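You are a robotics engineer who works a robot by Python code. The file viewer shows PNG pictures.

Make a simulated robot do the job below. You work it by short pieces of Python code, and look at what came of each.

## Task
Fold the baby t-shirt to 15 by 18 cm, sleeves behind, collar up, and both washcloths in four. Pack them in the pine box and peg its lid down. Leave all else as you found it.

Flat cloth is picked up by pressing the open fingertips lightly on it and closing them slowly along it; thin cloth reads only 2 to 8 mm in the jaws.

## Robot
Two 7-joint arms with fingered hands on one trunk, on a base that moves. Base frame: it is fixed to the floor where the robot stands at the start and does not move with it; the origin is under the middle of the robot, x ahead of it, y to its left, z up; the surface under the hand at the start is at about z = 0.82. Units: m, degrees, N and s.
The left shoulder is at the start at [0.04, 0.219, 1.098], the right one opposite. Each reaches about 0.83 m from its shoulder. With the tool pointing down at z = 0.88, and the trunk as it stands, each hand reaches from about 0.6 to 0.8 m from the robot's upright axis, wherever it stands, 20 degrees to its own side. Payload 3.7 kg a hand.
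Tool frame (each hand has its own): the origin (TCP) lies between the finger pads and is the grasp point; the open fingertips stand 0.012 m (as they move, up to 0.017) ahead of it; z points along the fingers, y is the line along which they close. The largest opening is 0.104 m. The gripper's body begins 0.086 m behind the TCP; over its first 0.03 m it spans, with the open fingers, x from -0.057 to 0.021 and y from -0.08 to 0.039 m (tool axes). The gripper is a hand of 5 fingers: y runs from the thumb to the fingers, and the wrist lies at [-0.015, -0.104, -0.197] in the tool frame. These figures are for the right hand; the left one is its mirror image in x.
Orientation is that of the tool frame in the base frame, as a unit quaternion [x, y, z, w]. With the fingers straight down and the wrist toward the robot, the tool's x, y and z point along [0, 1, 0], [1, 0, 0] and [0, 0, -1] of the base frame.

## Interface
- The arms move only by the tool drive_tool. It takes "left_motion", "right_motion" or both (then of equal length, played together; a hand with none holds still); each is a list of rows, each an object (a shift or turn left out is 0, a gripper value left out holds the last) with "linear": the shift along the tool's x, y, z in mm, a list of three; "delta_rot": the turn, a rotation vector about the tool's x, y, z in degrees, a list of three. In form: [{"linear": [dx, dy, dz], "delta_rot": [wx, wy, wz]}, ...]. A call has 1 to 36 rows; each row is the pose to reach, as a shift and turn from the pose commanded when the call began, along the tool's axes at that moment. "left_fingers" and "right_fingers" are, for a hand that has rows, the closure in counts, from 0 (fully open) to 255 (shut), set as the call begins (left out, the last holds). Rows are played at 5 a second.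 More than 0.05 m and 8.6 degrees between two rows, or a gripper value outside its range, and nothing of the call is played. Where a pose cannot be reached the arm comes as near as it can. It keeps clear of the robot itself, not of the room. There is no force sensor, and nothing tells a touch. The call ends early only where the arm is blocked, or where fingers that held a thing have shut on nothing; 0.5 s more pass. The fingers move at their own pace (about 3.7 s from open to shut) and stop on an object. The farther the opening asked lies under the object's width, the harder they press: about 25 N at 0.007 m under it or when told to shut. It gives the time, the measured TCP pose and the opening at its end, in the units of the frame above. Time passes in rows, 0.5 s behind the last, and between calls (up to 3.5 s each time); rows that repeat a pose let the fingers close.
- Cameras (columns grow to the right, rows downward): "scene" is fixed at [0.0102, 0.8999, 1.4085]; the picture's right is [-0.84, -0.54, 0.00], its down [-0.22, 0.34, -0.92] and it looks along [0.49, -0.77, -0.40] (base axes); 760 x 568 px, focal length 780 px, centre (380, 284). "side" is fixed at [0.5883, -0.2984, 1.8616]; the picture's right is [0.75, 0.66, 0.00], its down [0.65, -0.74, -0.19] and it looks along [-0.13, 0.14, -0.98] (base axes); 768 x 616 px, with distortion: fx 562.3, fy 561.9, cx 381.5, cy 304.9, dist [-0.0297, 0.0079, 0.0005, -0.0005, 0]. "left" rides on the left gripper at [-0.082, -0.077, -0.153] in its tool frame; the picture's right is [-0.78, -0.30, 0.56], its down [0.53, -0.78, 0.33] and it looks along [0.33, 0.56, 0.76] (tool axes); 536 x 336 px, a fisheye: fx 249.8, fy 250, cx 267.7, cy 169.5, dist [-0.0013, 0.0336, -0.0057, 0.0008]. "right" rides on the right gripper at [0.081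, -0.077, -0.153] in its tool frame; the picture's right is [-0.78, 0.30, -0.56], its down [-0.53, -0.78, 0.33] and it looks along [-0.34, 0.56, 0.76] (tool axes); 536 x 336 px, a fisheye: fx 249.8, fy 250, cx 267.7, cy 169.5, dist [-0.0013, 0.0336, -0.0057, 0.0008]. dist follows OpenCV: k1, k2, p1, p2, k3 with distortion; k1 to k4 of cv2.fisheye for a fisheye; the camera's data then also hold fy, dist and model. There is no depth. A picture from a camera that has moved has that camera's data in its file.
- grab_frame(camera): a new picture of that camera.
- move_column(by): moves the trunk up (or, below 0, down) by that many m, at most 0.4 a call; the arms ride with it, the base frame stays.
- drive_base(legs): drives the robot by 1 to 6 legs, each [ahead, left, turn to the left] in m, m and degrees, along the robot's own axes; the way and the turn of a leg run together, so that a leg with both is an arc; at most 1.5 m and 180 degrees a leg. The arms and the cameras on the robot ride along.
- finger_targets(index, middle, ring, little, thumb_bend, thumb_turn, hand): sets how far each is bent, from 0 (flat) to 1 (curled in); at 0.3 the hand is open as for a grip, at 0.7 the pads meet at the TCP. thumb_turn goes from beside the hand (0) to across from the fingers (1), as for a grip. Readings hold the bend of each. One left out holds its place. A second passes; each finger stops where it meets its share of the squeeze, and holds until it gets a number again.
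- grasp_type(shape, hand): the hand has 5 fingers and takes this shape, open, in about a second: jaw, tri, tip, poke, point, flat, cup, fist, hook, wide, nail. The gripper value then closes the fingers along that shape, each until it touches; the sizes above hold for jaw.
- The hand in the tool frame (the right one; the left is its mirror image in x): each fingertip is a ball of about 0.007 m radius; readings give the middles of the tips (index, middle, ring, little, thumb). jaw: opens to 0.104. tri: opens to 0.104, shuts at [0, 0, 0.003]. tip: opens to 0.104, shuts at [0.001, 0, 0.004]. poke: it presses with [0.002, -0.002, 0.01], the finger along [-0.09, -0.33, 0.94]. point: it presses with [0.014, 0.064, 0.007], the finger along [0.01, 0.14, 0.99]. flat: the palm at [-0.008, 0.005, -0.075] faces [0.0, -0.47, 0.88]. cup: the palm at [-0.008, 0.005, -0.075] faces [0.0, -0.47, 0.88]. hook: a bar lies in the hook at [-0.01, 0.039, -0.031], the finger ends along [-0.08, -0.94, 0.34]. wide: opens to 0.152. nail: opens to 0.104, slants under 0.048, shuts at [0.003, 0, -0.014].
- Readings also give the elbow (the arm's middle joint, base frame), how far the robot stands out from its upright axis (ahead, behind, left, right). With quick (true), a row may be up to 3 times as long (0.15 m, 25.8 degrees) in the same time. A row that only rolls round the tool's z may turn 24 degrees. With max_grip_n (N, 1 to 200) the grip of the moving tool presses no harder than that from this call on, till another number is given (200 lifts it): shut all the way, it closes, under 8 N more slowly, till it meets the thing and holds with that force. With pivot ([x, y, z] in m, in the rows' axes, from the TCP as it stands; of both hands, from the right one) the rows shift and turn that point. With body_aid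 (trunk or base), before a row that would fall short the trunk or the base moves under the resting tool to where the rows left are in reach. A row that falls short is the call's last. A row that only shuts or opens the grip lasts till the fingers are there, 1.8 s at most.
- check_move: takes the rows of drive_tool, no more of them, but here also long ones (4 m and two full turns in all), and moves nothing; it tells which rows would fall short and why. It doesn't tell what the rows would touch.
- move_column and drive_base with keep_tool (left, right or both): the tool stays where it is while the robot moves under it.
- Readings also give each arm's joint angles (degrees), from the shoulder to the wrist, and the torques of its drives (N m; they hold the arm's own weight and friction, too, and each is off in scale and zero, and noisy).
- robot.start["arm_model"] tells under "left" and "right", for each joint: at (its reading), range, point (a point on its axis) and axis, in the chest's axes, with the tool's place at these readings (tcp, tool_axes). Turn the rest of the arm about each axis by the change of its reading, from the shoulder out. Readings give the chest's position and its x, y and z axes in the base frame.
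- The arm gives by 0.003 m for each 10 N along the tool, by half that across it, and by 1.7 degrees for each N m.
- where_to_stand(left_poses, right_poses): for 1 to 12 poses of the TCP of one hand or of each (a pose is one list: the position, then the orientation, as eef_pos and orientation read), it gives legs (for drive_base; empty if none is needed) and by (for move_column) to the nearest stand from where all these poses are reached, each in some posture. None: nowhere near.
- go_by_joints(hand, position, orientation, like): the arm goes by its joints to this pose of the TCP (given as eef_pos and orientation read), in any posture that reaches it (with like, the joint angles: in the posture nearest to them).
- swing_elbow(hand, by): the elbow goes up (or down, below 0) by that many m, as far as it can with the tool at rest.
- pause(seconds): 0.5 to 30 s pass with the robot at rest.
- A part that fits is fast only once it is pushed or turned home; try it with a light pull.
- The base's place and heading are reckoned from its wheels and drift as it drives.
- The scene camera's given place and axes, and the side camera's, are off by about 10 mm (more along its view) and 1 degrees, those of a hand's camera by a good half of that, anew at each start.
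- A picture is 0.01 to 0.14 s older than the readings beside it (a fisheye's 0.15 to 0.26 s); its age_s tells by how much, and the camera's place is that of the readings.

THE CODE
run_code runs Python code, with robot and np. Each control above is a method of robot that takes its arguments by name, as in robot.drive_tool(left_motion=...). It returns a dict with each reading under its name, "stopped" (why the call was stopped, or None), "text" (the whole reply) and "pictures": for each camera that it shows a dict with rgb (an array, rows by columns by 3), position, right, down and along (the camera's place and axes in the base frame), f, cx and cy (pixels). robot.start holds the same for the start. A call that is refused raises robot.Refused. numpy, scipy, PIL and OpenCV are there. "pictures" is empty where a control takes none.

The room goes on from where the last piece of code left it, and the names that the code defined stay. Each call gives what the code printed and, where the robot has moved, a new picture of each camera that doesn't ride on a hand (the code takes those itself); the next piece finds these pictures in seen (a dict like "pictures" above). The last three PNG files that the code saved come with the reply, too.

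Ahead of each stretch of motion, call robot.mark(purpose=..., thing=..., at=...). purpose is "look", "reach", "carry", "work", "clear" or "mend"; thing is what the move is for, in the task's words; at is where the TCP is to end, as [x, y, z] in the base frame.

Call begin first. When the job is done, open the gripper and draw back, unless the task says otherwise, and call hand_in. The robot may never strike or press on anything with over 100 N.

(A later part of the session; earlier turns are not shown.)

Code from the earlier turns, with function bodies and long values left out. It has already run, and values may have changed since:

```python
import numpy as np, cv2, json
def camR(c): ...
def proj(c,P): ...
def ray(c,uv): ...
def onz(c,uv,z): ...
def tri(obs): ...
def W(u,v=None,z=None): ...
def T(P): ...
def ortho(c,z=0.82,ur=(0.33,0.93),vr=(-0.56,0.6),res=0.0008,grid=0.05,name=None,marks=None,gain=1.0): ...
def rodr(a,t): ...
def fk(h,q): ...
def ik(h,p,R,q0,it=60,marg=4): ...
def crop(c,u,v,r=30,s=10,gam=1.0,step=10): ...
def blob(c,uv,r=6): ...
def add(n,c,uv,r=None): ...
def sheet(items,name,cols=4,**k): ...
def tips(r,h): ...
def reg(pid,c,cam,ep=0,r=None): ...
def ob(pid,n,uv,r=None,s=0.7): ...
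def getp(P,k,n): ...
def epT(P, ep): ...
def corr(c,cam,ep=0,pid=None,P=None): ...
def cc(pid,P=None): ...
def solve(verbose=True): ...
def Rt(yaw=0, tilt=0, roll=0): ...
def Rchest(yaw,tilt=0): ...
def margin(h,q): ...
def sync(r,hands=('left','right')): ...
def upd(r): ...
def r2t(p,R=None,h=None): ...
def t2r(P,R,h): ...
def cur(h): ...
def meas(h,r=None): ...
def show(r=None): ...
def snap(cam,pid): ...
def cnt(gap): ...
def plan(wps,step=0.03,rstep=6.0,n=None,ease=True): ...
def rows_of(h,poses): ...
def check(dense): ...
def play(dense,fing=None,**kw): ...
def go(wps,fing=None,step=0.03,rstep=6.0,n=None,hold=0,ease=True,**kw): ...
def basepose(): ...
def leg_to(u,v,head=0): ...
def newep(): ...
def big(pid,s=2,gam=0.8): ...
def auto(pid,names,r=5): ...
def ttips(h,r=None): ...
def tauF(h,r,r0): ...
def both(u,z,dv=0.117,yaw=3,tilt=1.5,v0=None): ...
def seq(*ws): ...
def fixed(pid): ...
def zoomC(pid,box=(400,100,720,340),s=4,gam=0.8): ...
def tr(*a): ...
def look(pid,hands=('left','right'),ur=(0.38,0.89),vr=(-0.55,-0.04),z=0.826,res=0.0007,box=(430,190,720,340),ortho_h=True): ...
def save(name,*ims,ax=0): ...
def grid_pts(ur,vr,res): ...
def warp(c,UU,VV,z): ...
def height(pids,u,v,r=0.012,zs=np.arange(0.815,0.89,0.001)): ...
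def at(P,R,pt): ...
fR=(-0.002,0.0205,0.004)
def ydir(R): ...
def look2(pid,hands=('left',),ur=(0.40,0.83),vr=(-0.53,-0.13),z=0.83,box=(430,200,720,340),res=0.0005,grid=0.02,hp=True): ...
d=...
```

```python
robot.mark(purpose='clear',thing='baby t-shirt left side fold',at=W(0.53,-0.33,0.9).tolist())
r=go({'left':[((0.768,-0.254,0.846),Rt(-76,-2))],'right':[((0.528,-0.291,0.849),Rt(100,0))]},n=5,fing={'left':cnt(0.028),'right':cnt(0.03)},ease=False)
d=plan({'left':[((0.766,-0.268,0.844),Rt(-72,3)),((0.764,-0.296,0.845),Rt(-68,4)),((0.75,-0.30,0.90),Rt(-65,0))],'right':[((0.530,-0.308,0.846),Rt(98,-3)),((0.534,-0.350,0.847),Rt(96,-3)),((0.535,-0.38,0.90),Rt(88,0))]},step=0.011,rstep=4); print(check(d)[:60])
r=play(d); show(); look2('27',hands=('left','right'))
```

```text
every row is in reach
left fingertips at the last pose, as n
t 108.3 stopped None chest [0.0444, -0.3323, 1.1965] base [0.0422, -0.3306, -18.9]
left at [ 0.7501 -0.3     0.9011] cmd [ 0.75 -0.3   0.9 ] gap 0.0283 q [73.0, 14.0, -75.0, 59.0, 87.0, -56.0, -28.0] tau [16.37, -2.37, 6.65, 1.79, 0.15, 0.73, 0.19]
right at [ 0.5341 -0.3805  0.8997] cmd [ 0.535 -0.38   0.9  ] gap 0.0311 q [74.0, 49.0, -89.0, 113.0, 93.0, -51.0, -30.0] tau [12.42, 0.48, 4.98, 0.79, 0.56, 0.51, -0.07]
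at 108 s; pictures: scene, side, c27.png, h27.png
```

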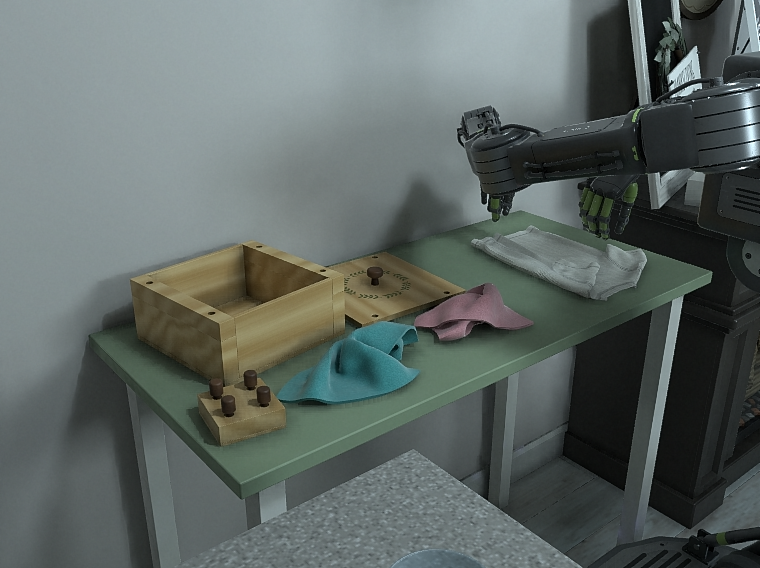

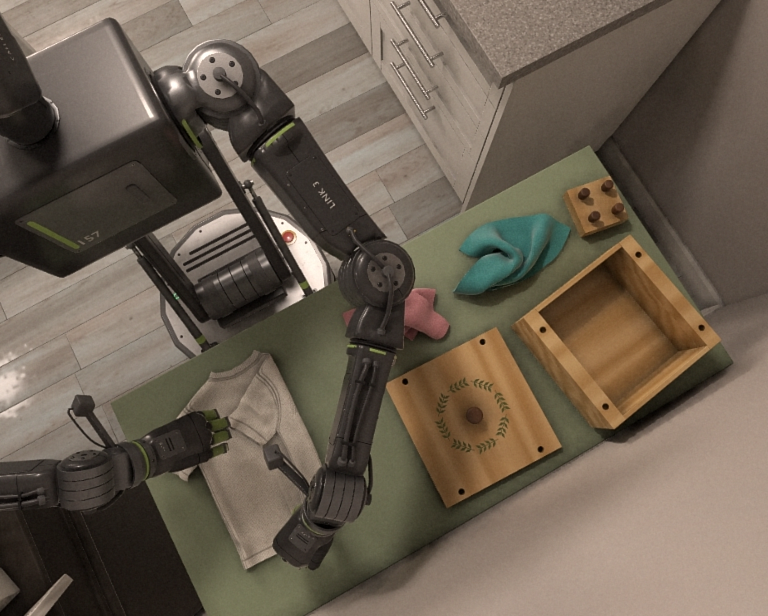

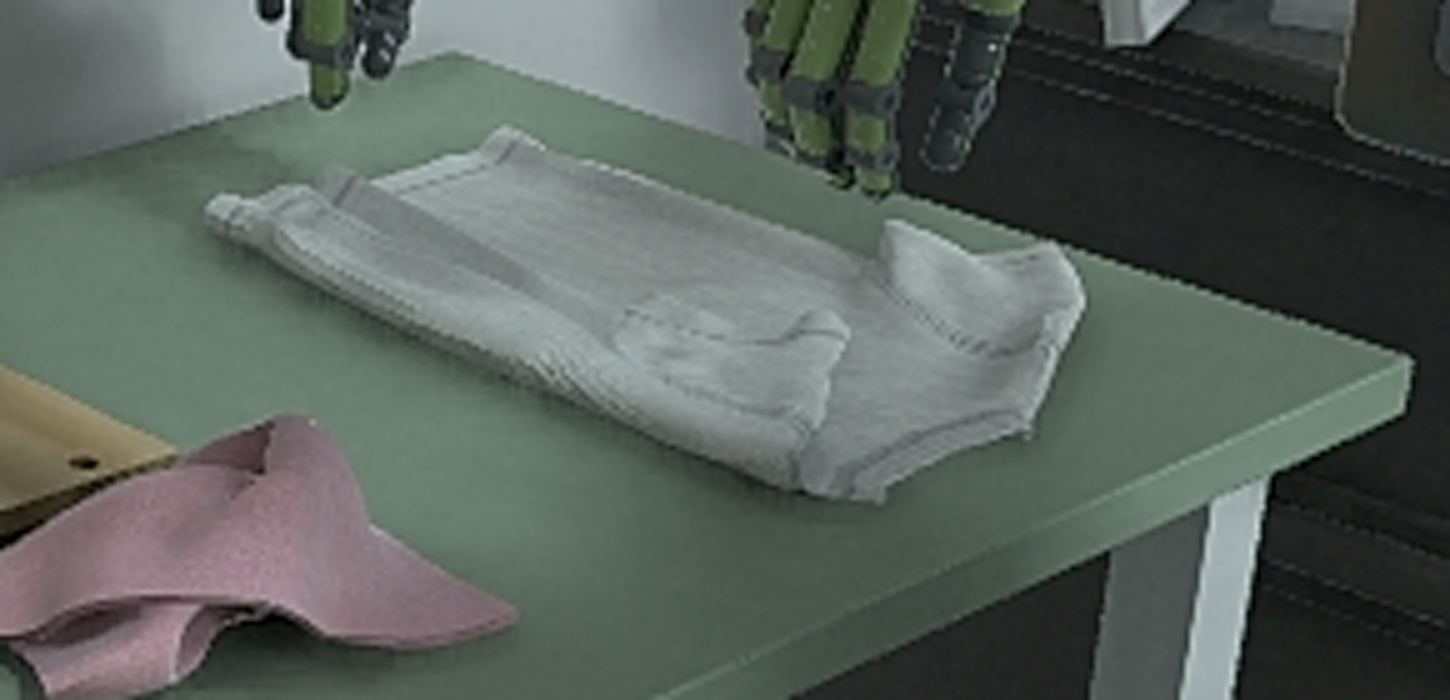

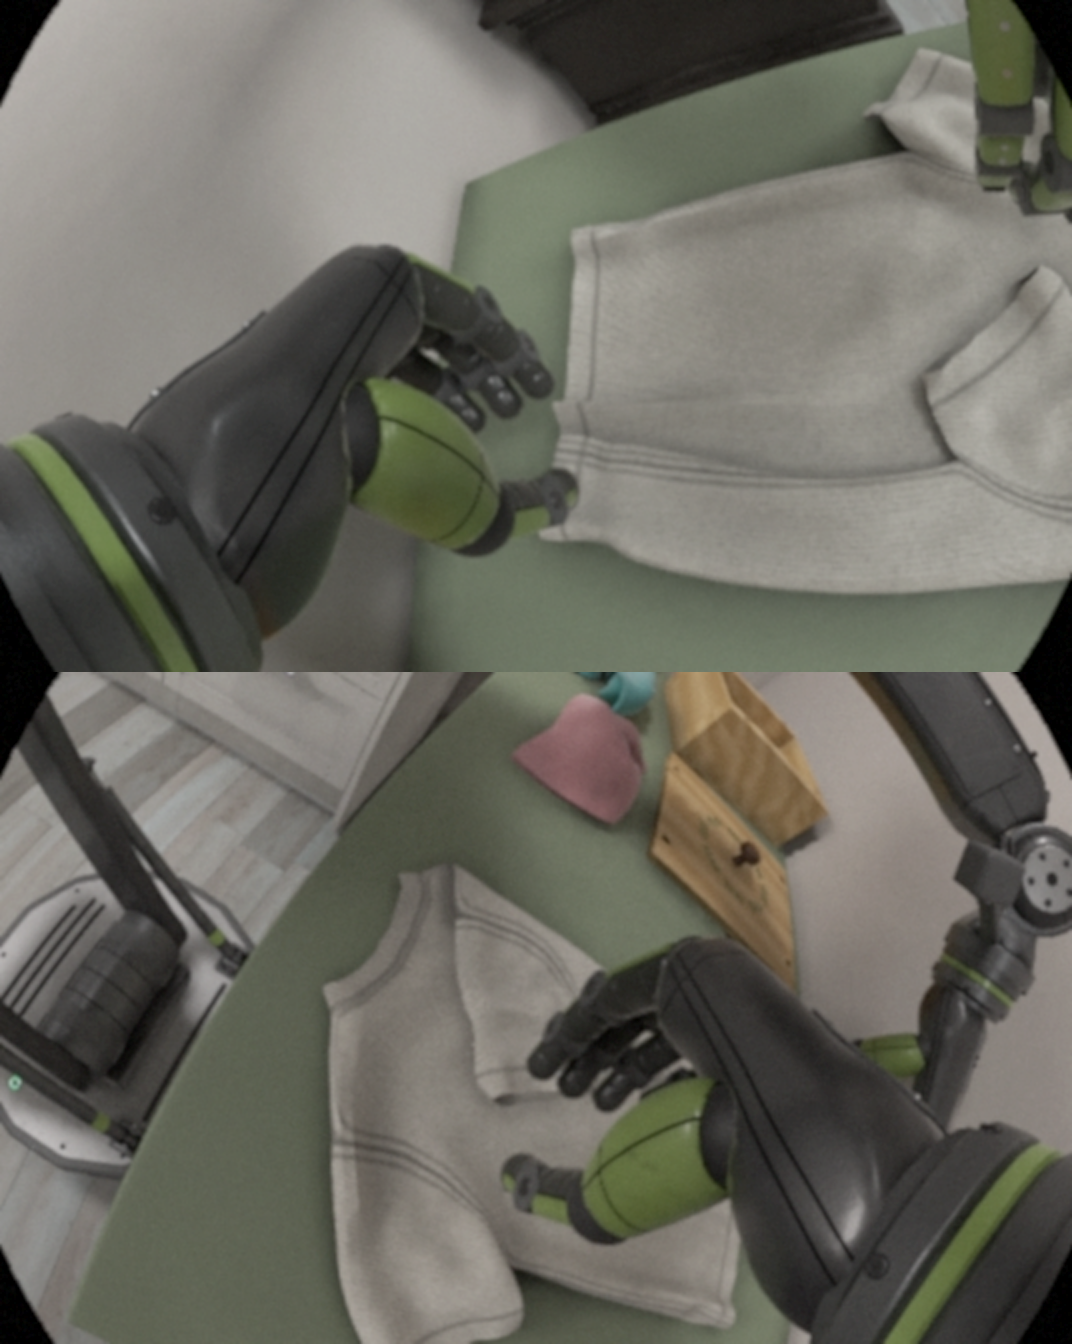

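View /workdir/runs/start0/a27.png

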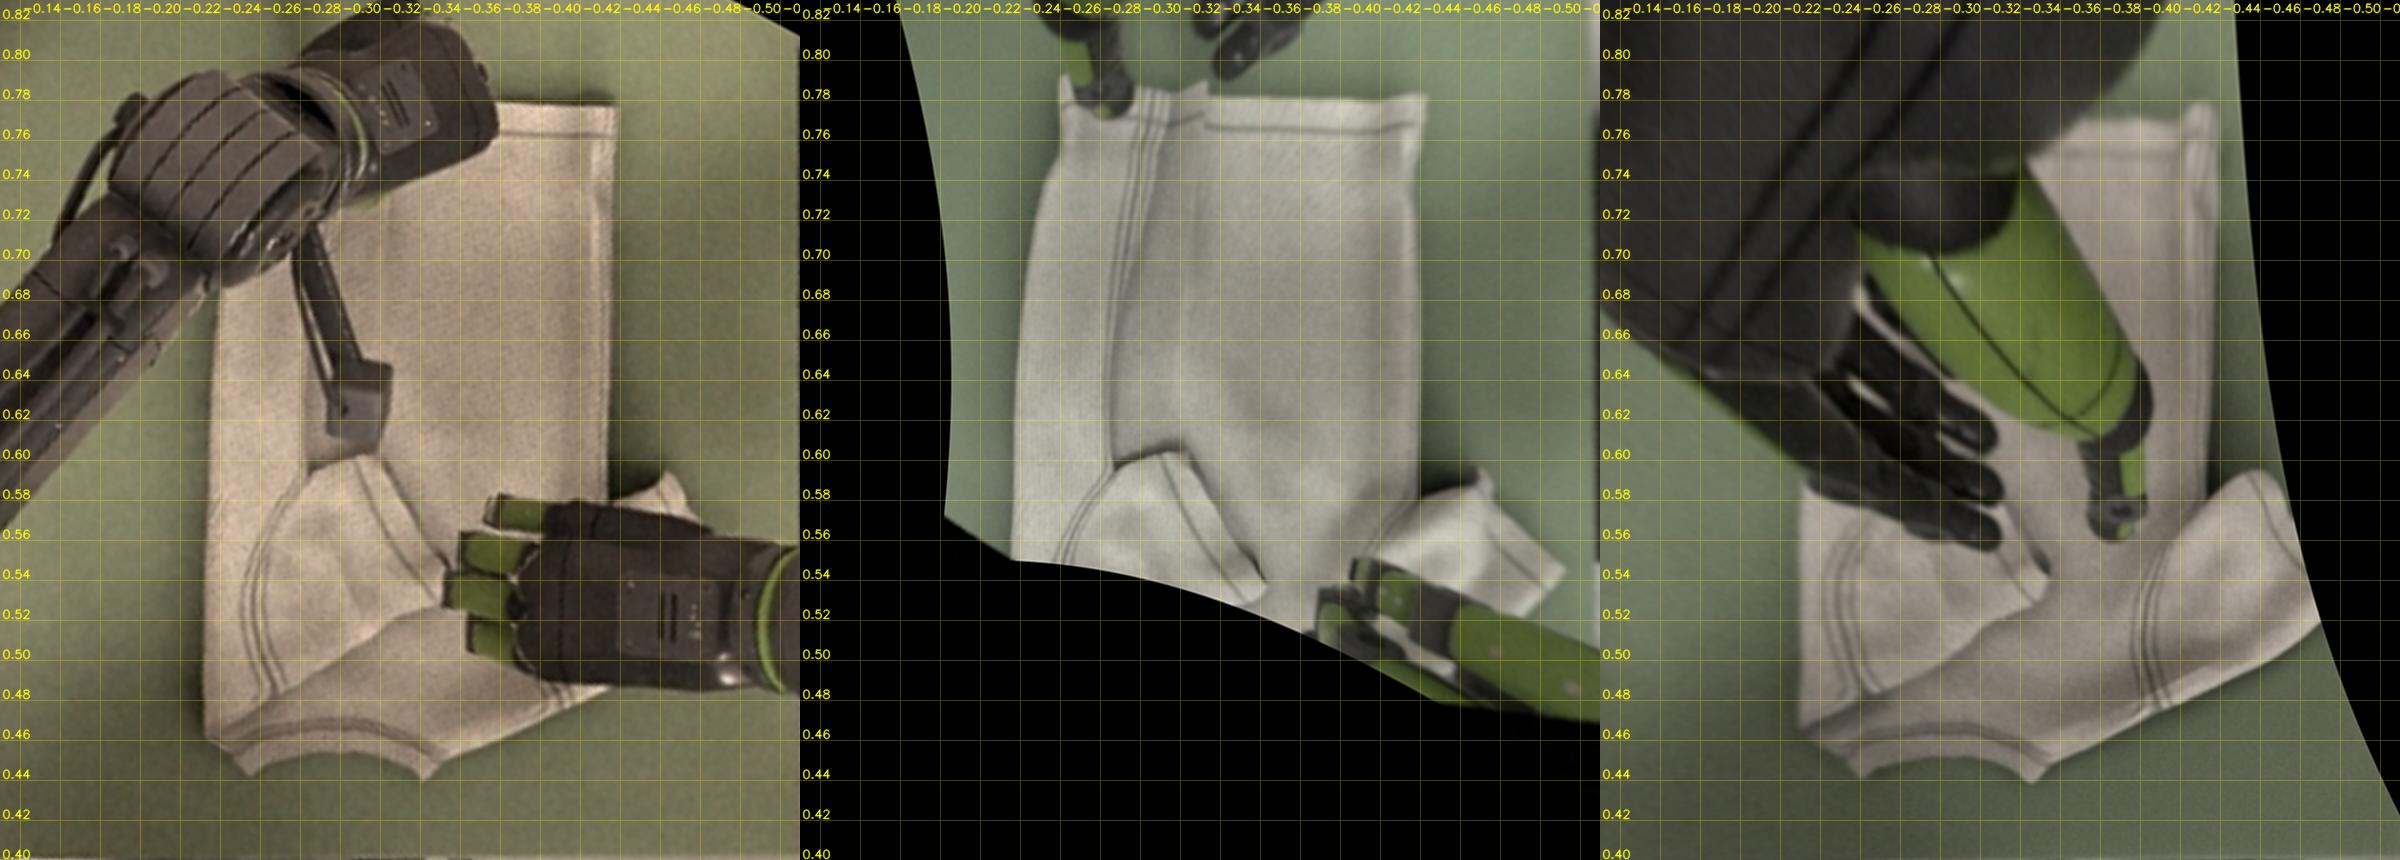

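```python
robot.mark(purpose='reach',thing='baby t-shirt right side',at=W(0.542,-0.474,0.835).tolist())
RR=Rt(75,3); RS=Rt(-58,1.5); pH=at((0.762,-0.401,0.845),RR,fR)[0]; print(pH)
d=plan({'right':[((0.62,-0.455,0.905),Rt(78)),((0.735,-0.43,0.89),Rt(75)),((pH[0],pH[1],0.868),RR),((pH[0],pH[1],0.85),RR)],
        'left':[((0.645,-0.255,0.905),Rt(-62)),((0.55,-0.33,0.895),Rt(-60)),((0.54,-0.455,0.88),RS),((0.542,-0.474,0.858),RS)]},step=0.028); print(check(d)[:60])
r=play(d,fing={'left':cnt(0.03),'right':cnt(0.026)}); show(); rfree=r
snap('right','R28'); snap('left','L28'); fixed('28')
kw=dict(res=0.0003,z=0.828,gain=1.4,grid=0.02)
save('a1.png',ortho(cc('L28'),ur=(0.45,0.63),vr=(-0.55,-0.37),marks=ttips('left'),**kw),ortho(cc('R28'),ur=(0.65,0.83),vr=(-0.5,-0.32),marks=ttips('right'),**kw),ax=1); save('h1.png',big('L28'),big('R28'))
```

```text
[ 0.7547 -0.4205  0.8479]
every row is in reach
left fingertips at the last pose, as n
t 112.8 stopped None chest [0.0441, -0.3331, 1.198] base [0.0422, -0.3306, -18.9]
left at [ 0.542  -0.4744  0.8588] cmd [ 0.542 -0.474  0.858] gap 0.0299 q [61.0, 2.0, -86.0, 93.0, 40.0, -61.0, 35.0] tau [12.32, -4.48, 7.3, 3.12, -0.45, 0.6, 0.15]
right at [ 0.754  -0.4203  0.8504] cmd [ 0.7547 -0.4205  0.85  ] gap 0.0271 q [70.0, 25.0, -79.0, 50.0, 110.0, -58.0, -65.0] tau [18.54, 0.8, 3.74, 1.14, 0.84, 0.29, -0.02]
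at 113 s; pictures: scene, side, a1.png, h1.png
```

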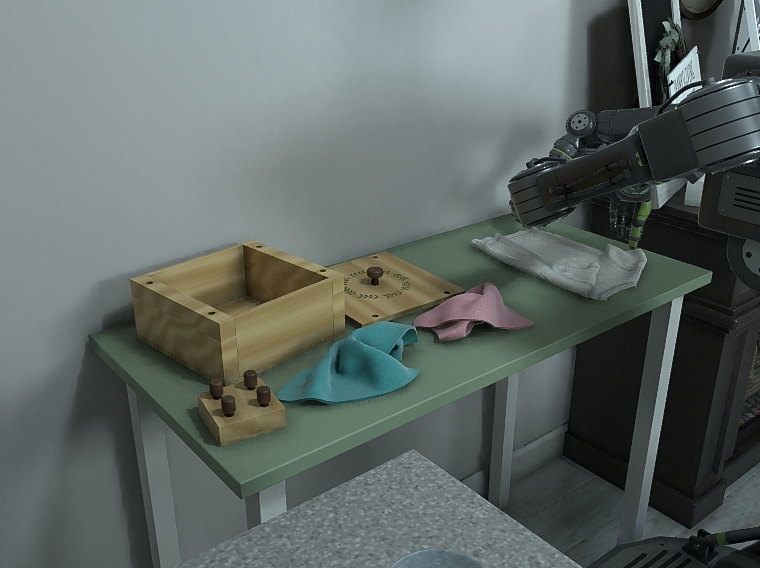

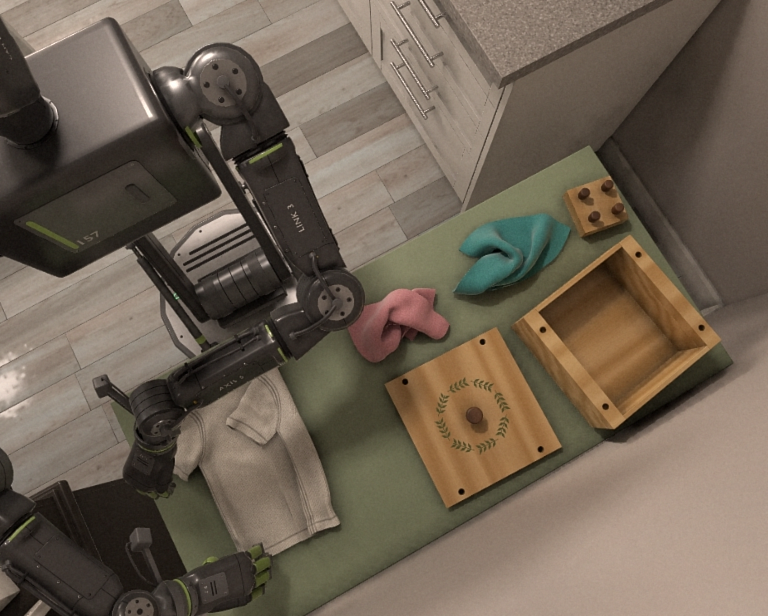

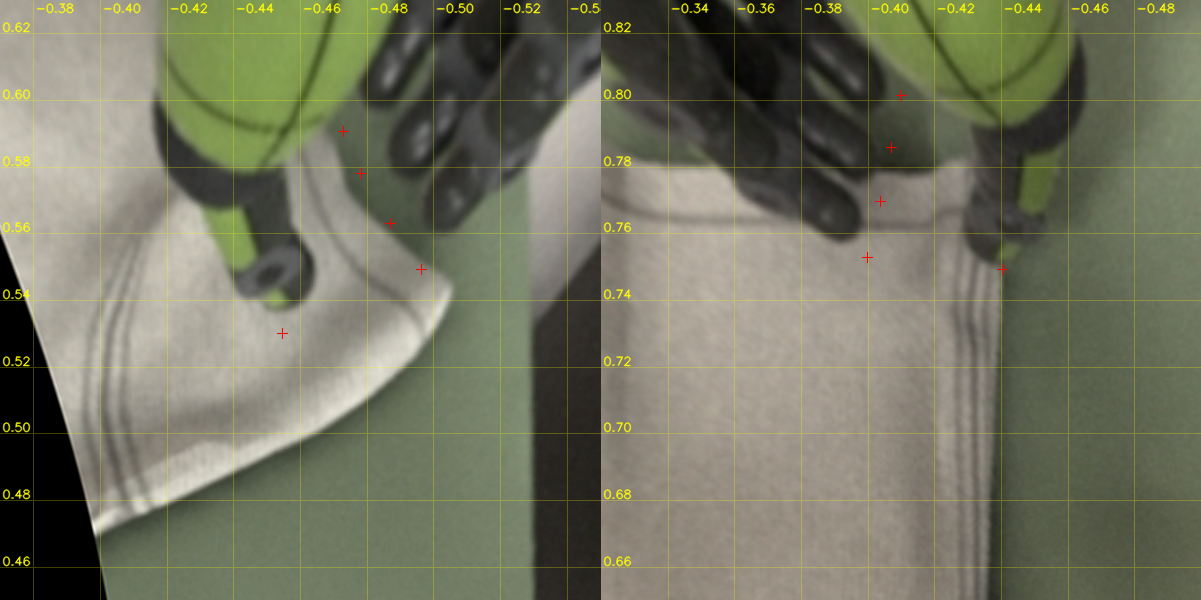

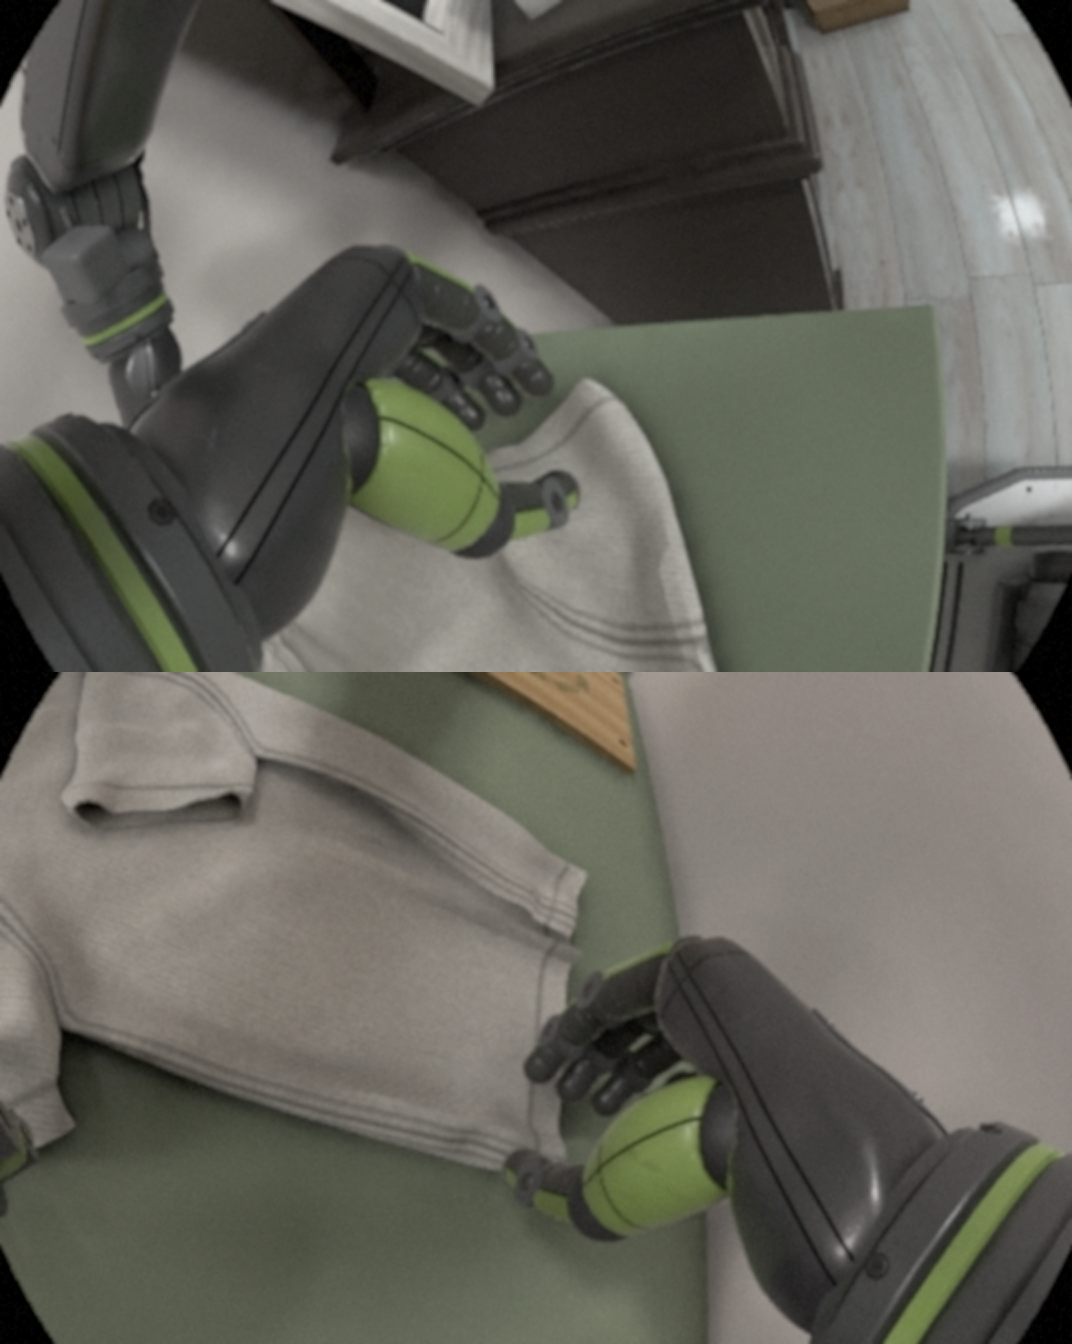

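```python
pS=np.array((0.534,-0.473,0.8345)); pH=np.array((0.757,-0.425,0.831))
r=go({'right':[(pH,RR)],'left':[(pS,RS)]},n=5); show()
r=go({'right':[(pH+0.010*ydir(RR)+[0,0,0.0003],RR)],'left':[(pS-0.011*ydir(RS)+[0,0,0.0003],RS)]},n=4,hold=3,fing={'left':255,'right':255}); show()
for h in('left','right'): print(ttips(h),r[h+'_bend'])
snap('right','R29'); snap('left','L29'); save('h1.png',big('L29'),big('R29'))
```

```text
t 114.1 stopped None chest [0.0437, -0.3327, 1.1979] base [0.0422, -0.3306, -18.9]
left at [ 0.5337 -0.474   0.8359] cmd [ 0.534  -0.473   0.8345] gap 0.0299 q [59.0, 2.0, -88.0, 92.0, 37.0, -59.0, 36.0] tau [11.46, -4.43, 6.88, 3.15, -0.44, 0.65, 0.16]
right at [ 0.756  -0.4248  0.8333] cmd [ 0.757 -0.425  0.831] gap 0.0271 q [68.0, 24.0, -78.0, 45.0, 111.0, -58.0, -69.0] tau [16.92, 0.03, 2.9, 0.37, 0.65, 0.24, -0.18]
t 116.1 stopped None chest [0.0439, -0.3323, 1.1979] base [0.0422, -0.3305, -18.9]
left at [ 0.5286 -0.4642  0.8361] cmd [ 0.5282 -0.4637  0.8348] gap 0.0 q [58.0, 4.0, -88.0, 95.0, 36.0, -60.0, 37.0] tau [11.17, -4.94, 6.66, 2.85, -0.44, 0.54, 0.15]
right at [ 0.7599 -0.4146  0.8345] cmd [ 0.7596 -0.4153  0.8313] gap 0.0 q [68.0, 22.0, -77.0, 44.0, 110.0, -58.0, -69.0] tau [15.67, 1.65, 1.97, 0.53, 0.3, 0.22, -0.04]
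[[ 0.5277 -0.4706  0.8324]
 [ 0.5391 -0.4593  0.8328]
 [ 0.5529 -0.4492  0.8357]
 [ 0.5652 -0.4433  0.8479]
 [ 0.5252 -0.4571  0.8319]] [0.7, 0.71, 0.72, 0.72, 0.7, 1.0]
[[ 0.7556 -0.4091  0.8297]
 [ 0.7709 -0.4151  0.8297]
 [ 0.7873 -0.4222  0.8347]
 [ 0.8005 -0.4242  0.8464]
 [ 0.7584 -0.4207  0.8292]] [0.68, 0.71, 0.72, 0.72, 0.7, 1.0]
at 116 s; pictures: scene, side, h1.png
```

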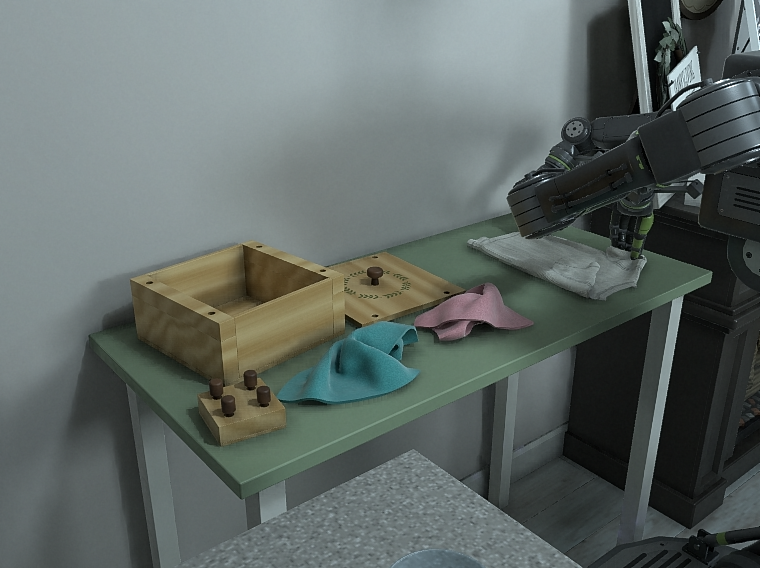

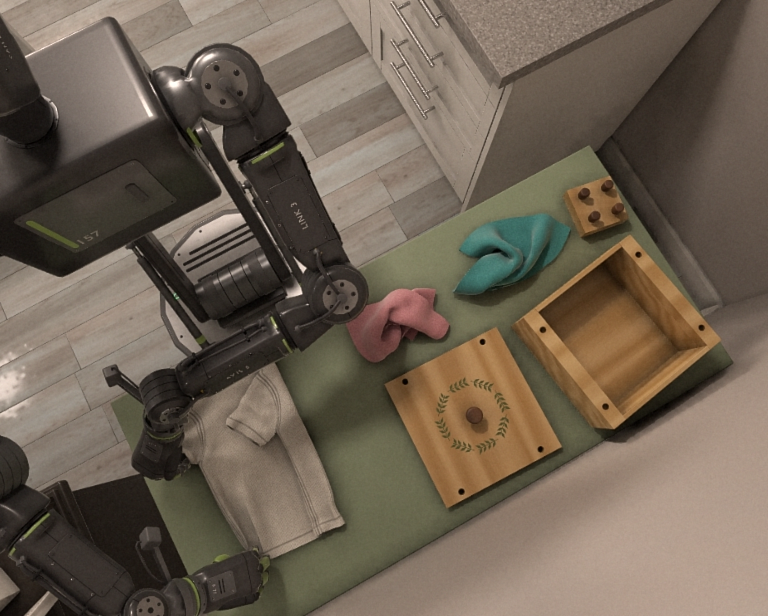

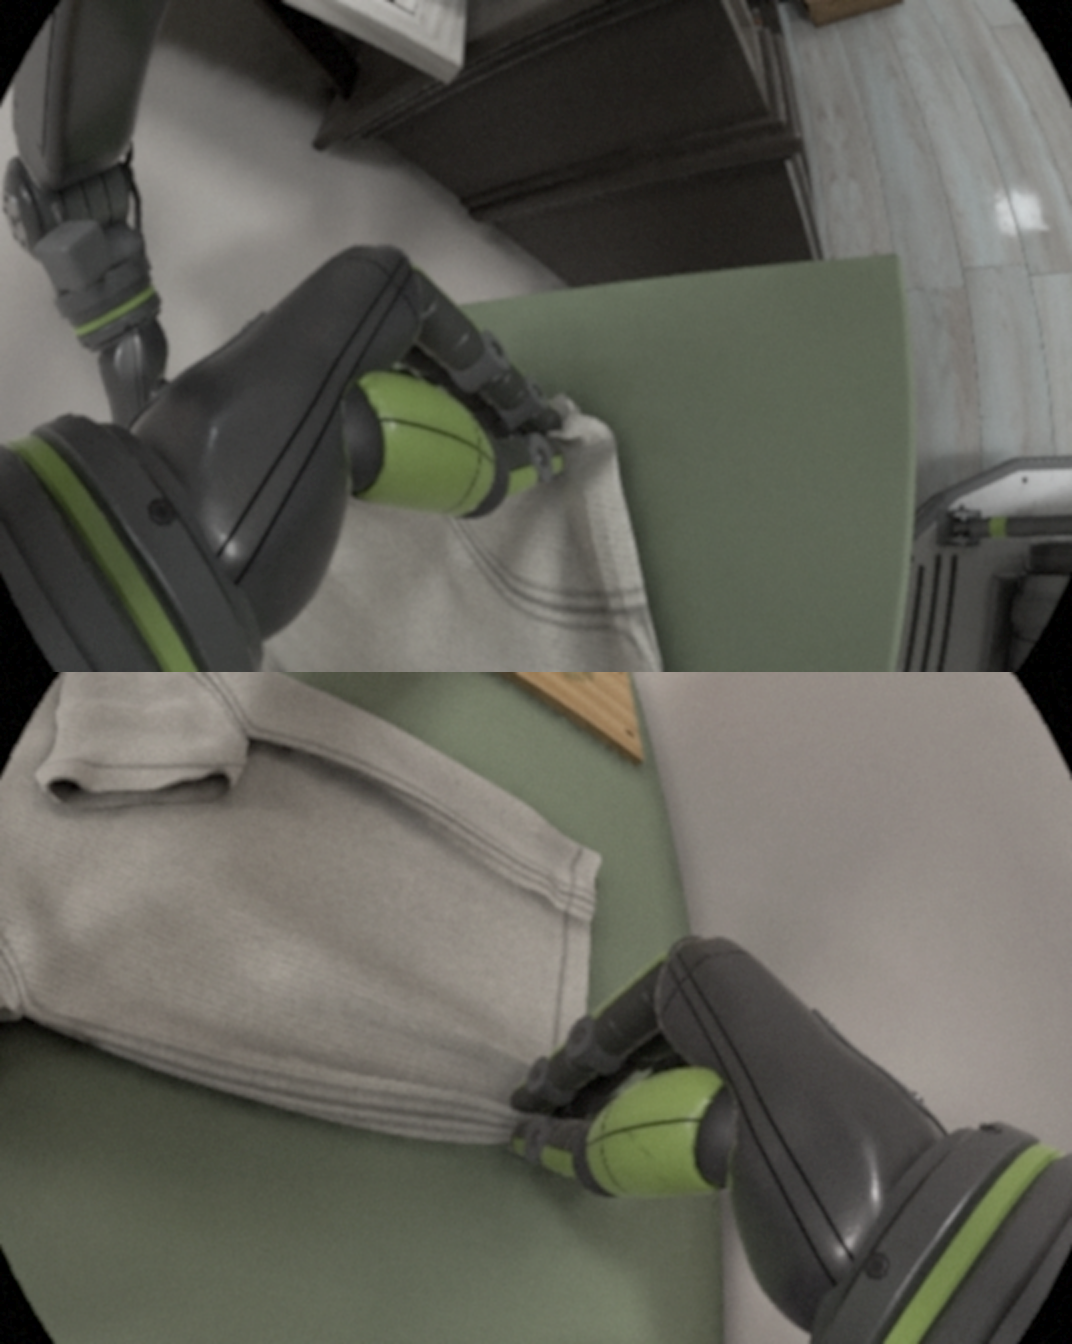

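```python
robot.mark(purpose='work',thing='baby t-shirt right side fold',at=W(0.53,-0.335,0.856).tolist())
d=plan({'right':[((0.760,-0.410,0.848),Rt(76,3)),((0.760,-0.392,0.862),Rt(77,0)),((0.760,-0.380,0.858),Rt(78,-6)),((0.760,-0.376,0.847),Rt(78,-10))],
        'left':[((0.529,-0.454,0.862),Rt(-63,1.5)),((0.529,-0.408,0.884),Rt(-80,0)),((0.529,-0.362,0.877),Rt(-95,3)),((0.529,-0.340,0.858),Rt(-102,6))]},step=0.011); print(check(d)[:60])
r=play(d); show(); look2('30',hands=('right',))
```

```text
every row is in reach
left fingertips at the last pose, as n
t 120.8 stopped None chest [0.045, -0.3317, 1.197] base [0.0422, -0.3306, -18.9]
left at [ 0.529  -0.3399  0.8591] cmd [ 0.529 -0.34   0.858] gap 0.0 q [63.0, 26.0, -83.0, 98.0, 92.0, -52.0, -41.0] tau [12.81, -1.82, 7.35, 2.63, 0.36, 0.59, 0.19]
right at [ 0.7597 -0.3759  0.8476] cmd [ 0.76  -0.376  0.847] gap 0.0 q [75.0, 12.0, -87.0, 38.0, 104.0, -63.0, -59.0] tau [18.69, -0.34, 3.33, 0.52, 0.71, 0.26, -0.06]
at 121 s; pictures: scene, side, a30.png, c30.png, h30.png
```

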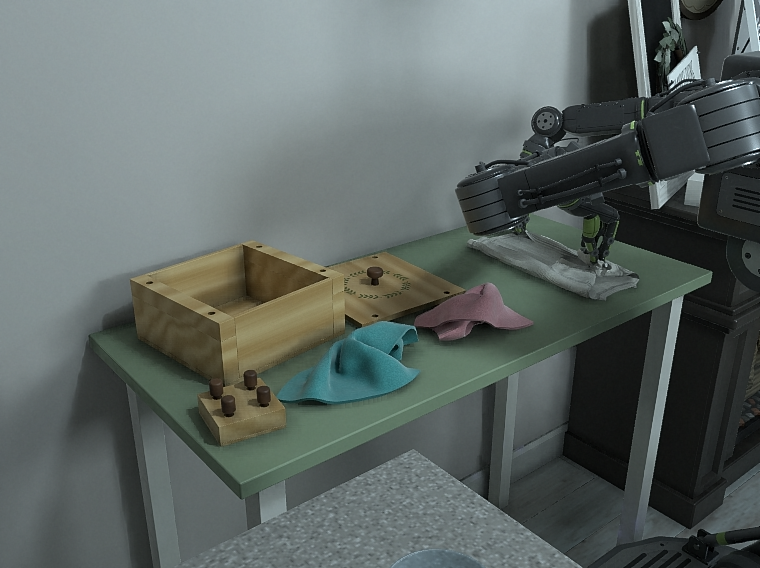

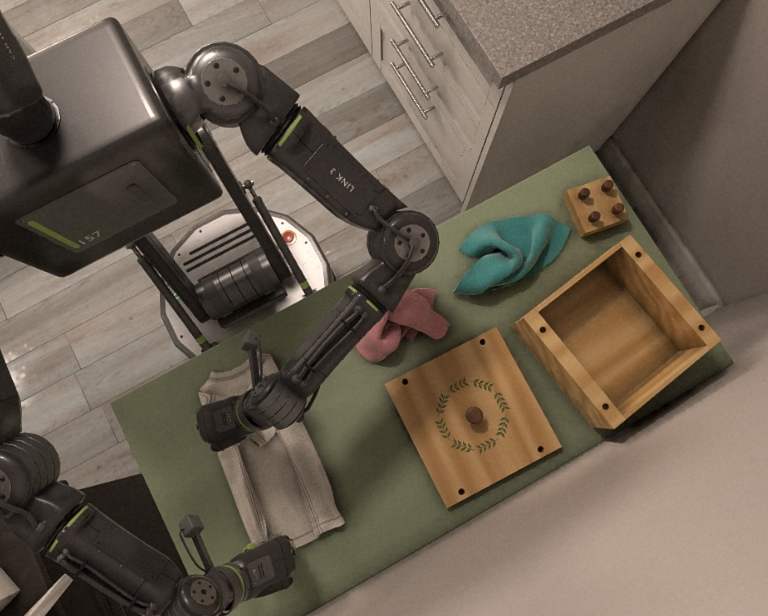

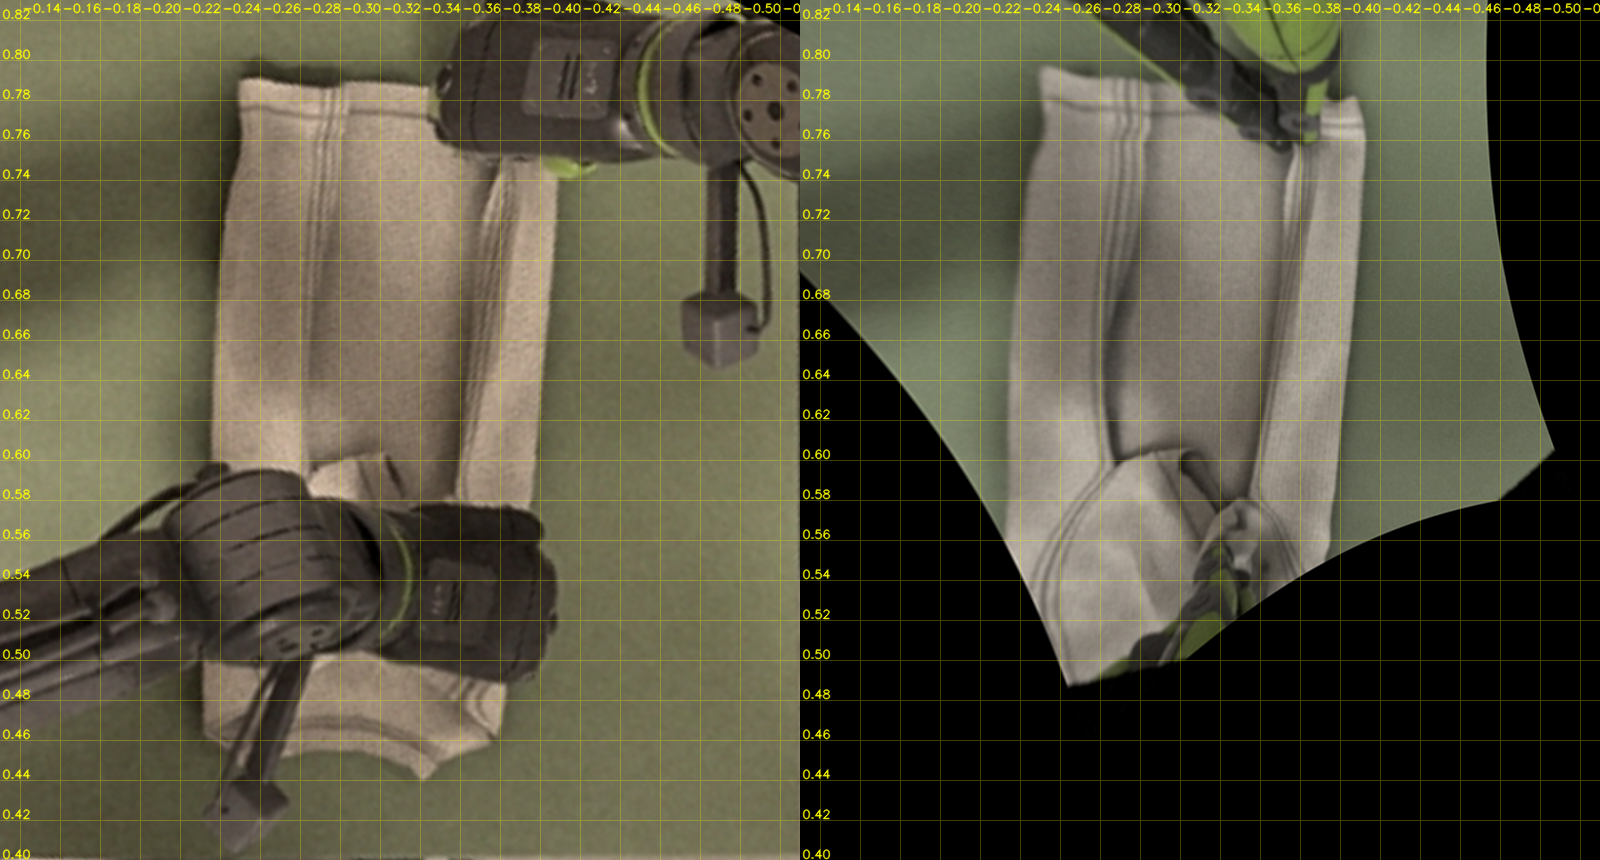

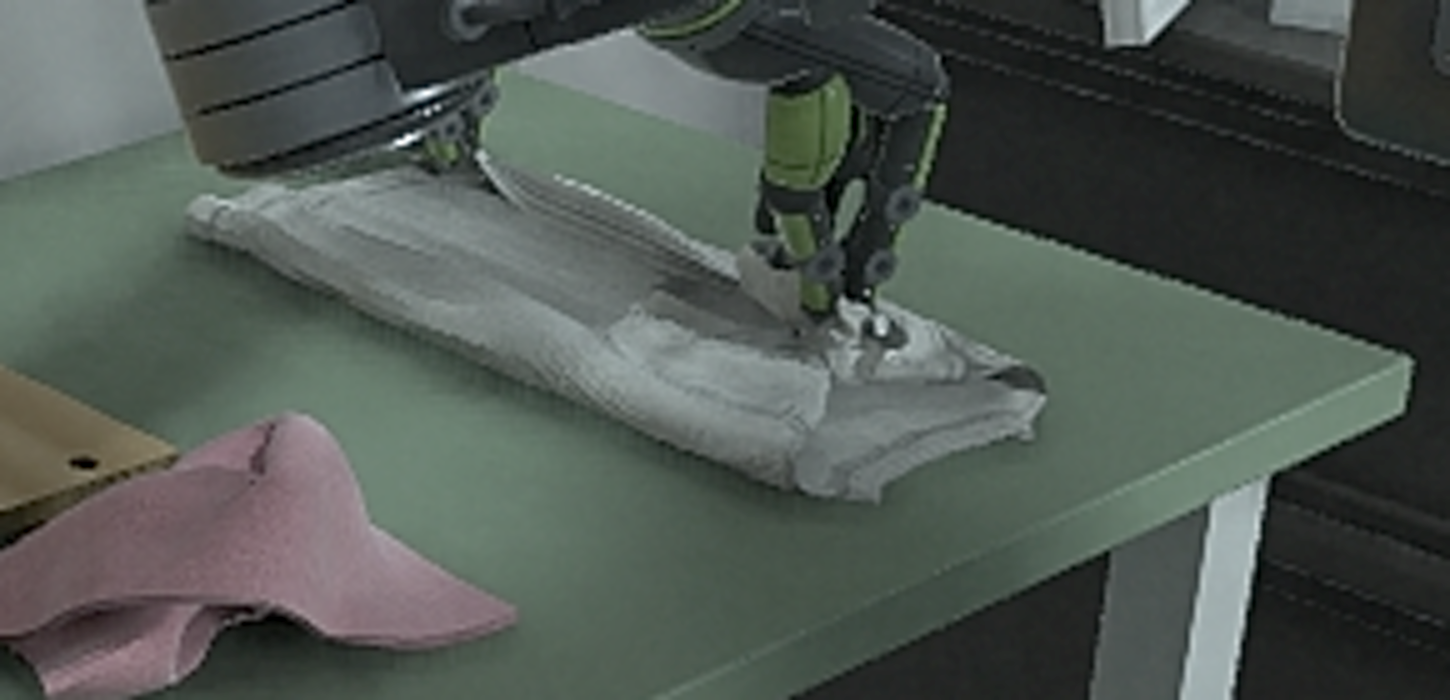

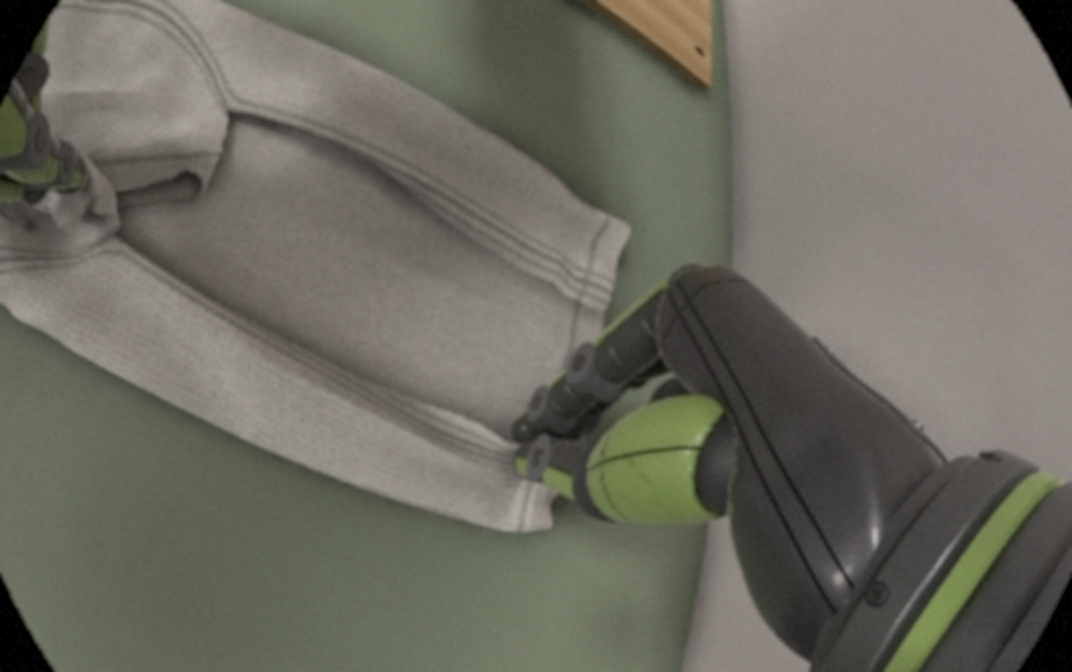

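```python
d=plan({'right':[((0.760,-0.364,0.851),Rt(78,-10)),((0.760,-0.353,0.847),Rt(78,-10))],'left':[((0.533,-0.333,0.859),Rt(-104,6)),((0.535,-0.327,0.857),Rt(-106,6))]},step=0.007); print(check(d)[:60])
r=play(d); show(); look2('31',hands=('right',),hp=False)
```

```text
every row is in reach
left fingertips at the last pose, as n
t 122.7 stopped None chest [0.0451, -0.3315, 1.1969] base [0.0422, -0.3306, -18.9]
left at [ 0.535  -0.327   0.8583] cmd [ 0.535 -0.327  0.857] gap 0.0 q [64.0, 27.0, -83.0, 95.0, 97.0, -55.0, -49.0] tau [12.26, -1.25, 7.6, 2.29, 0.42, 0.49, 0.13]
right at [ 0.7596 -0.3527  0.847 ] cmd [ 0.76  -0.353  0.847] gap 0.0 q [75.0, 8.0, -86.0, 36.0, 103.0, -63.0, -58.0] tau [19.54, -0.26, 2.69, 0.37, 0.72, 0.18, -0.07]
at 123 s; pictures: scene, side, a31.png, c31.png
```

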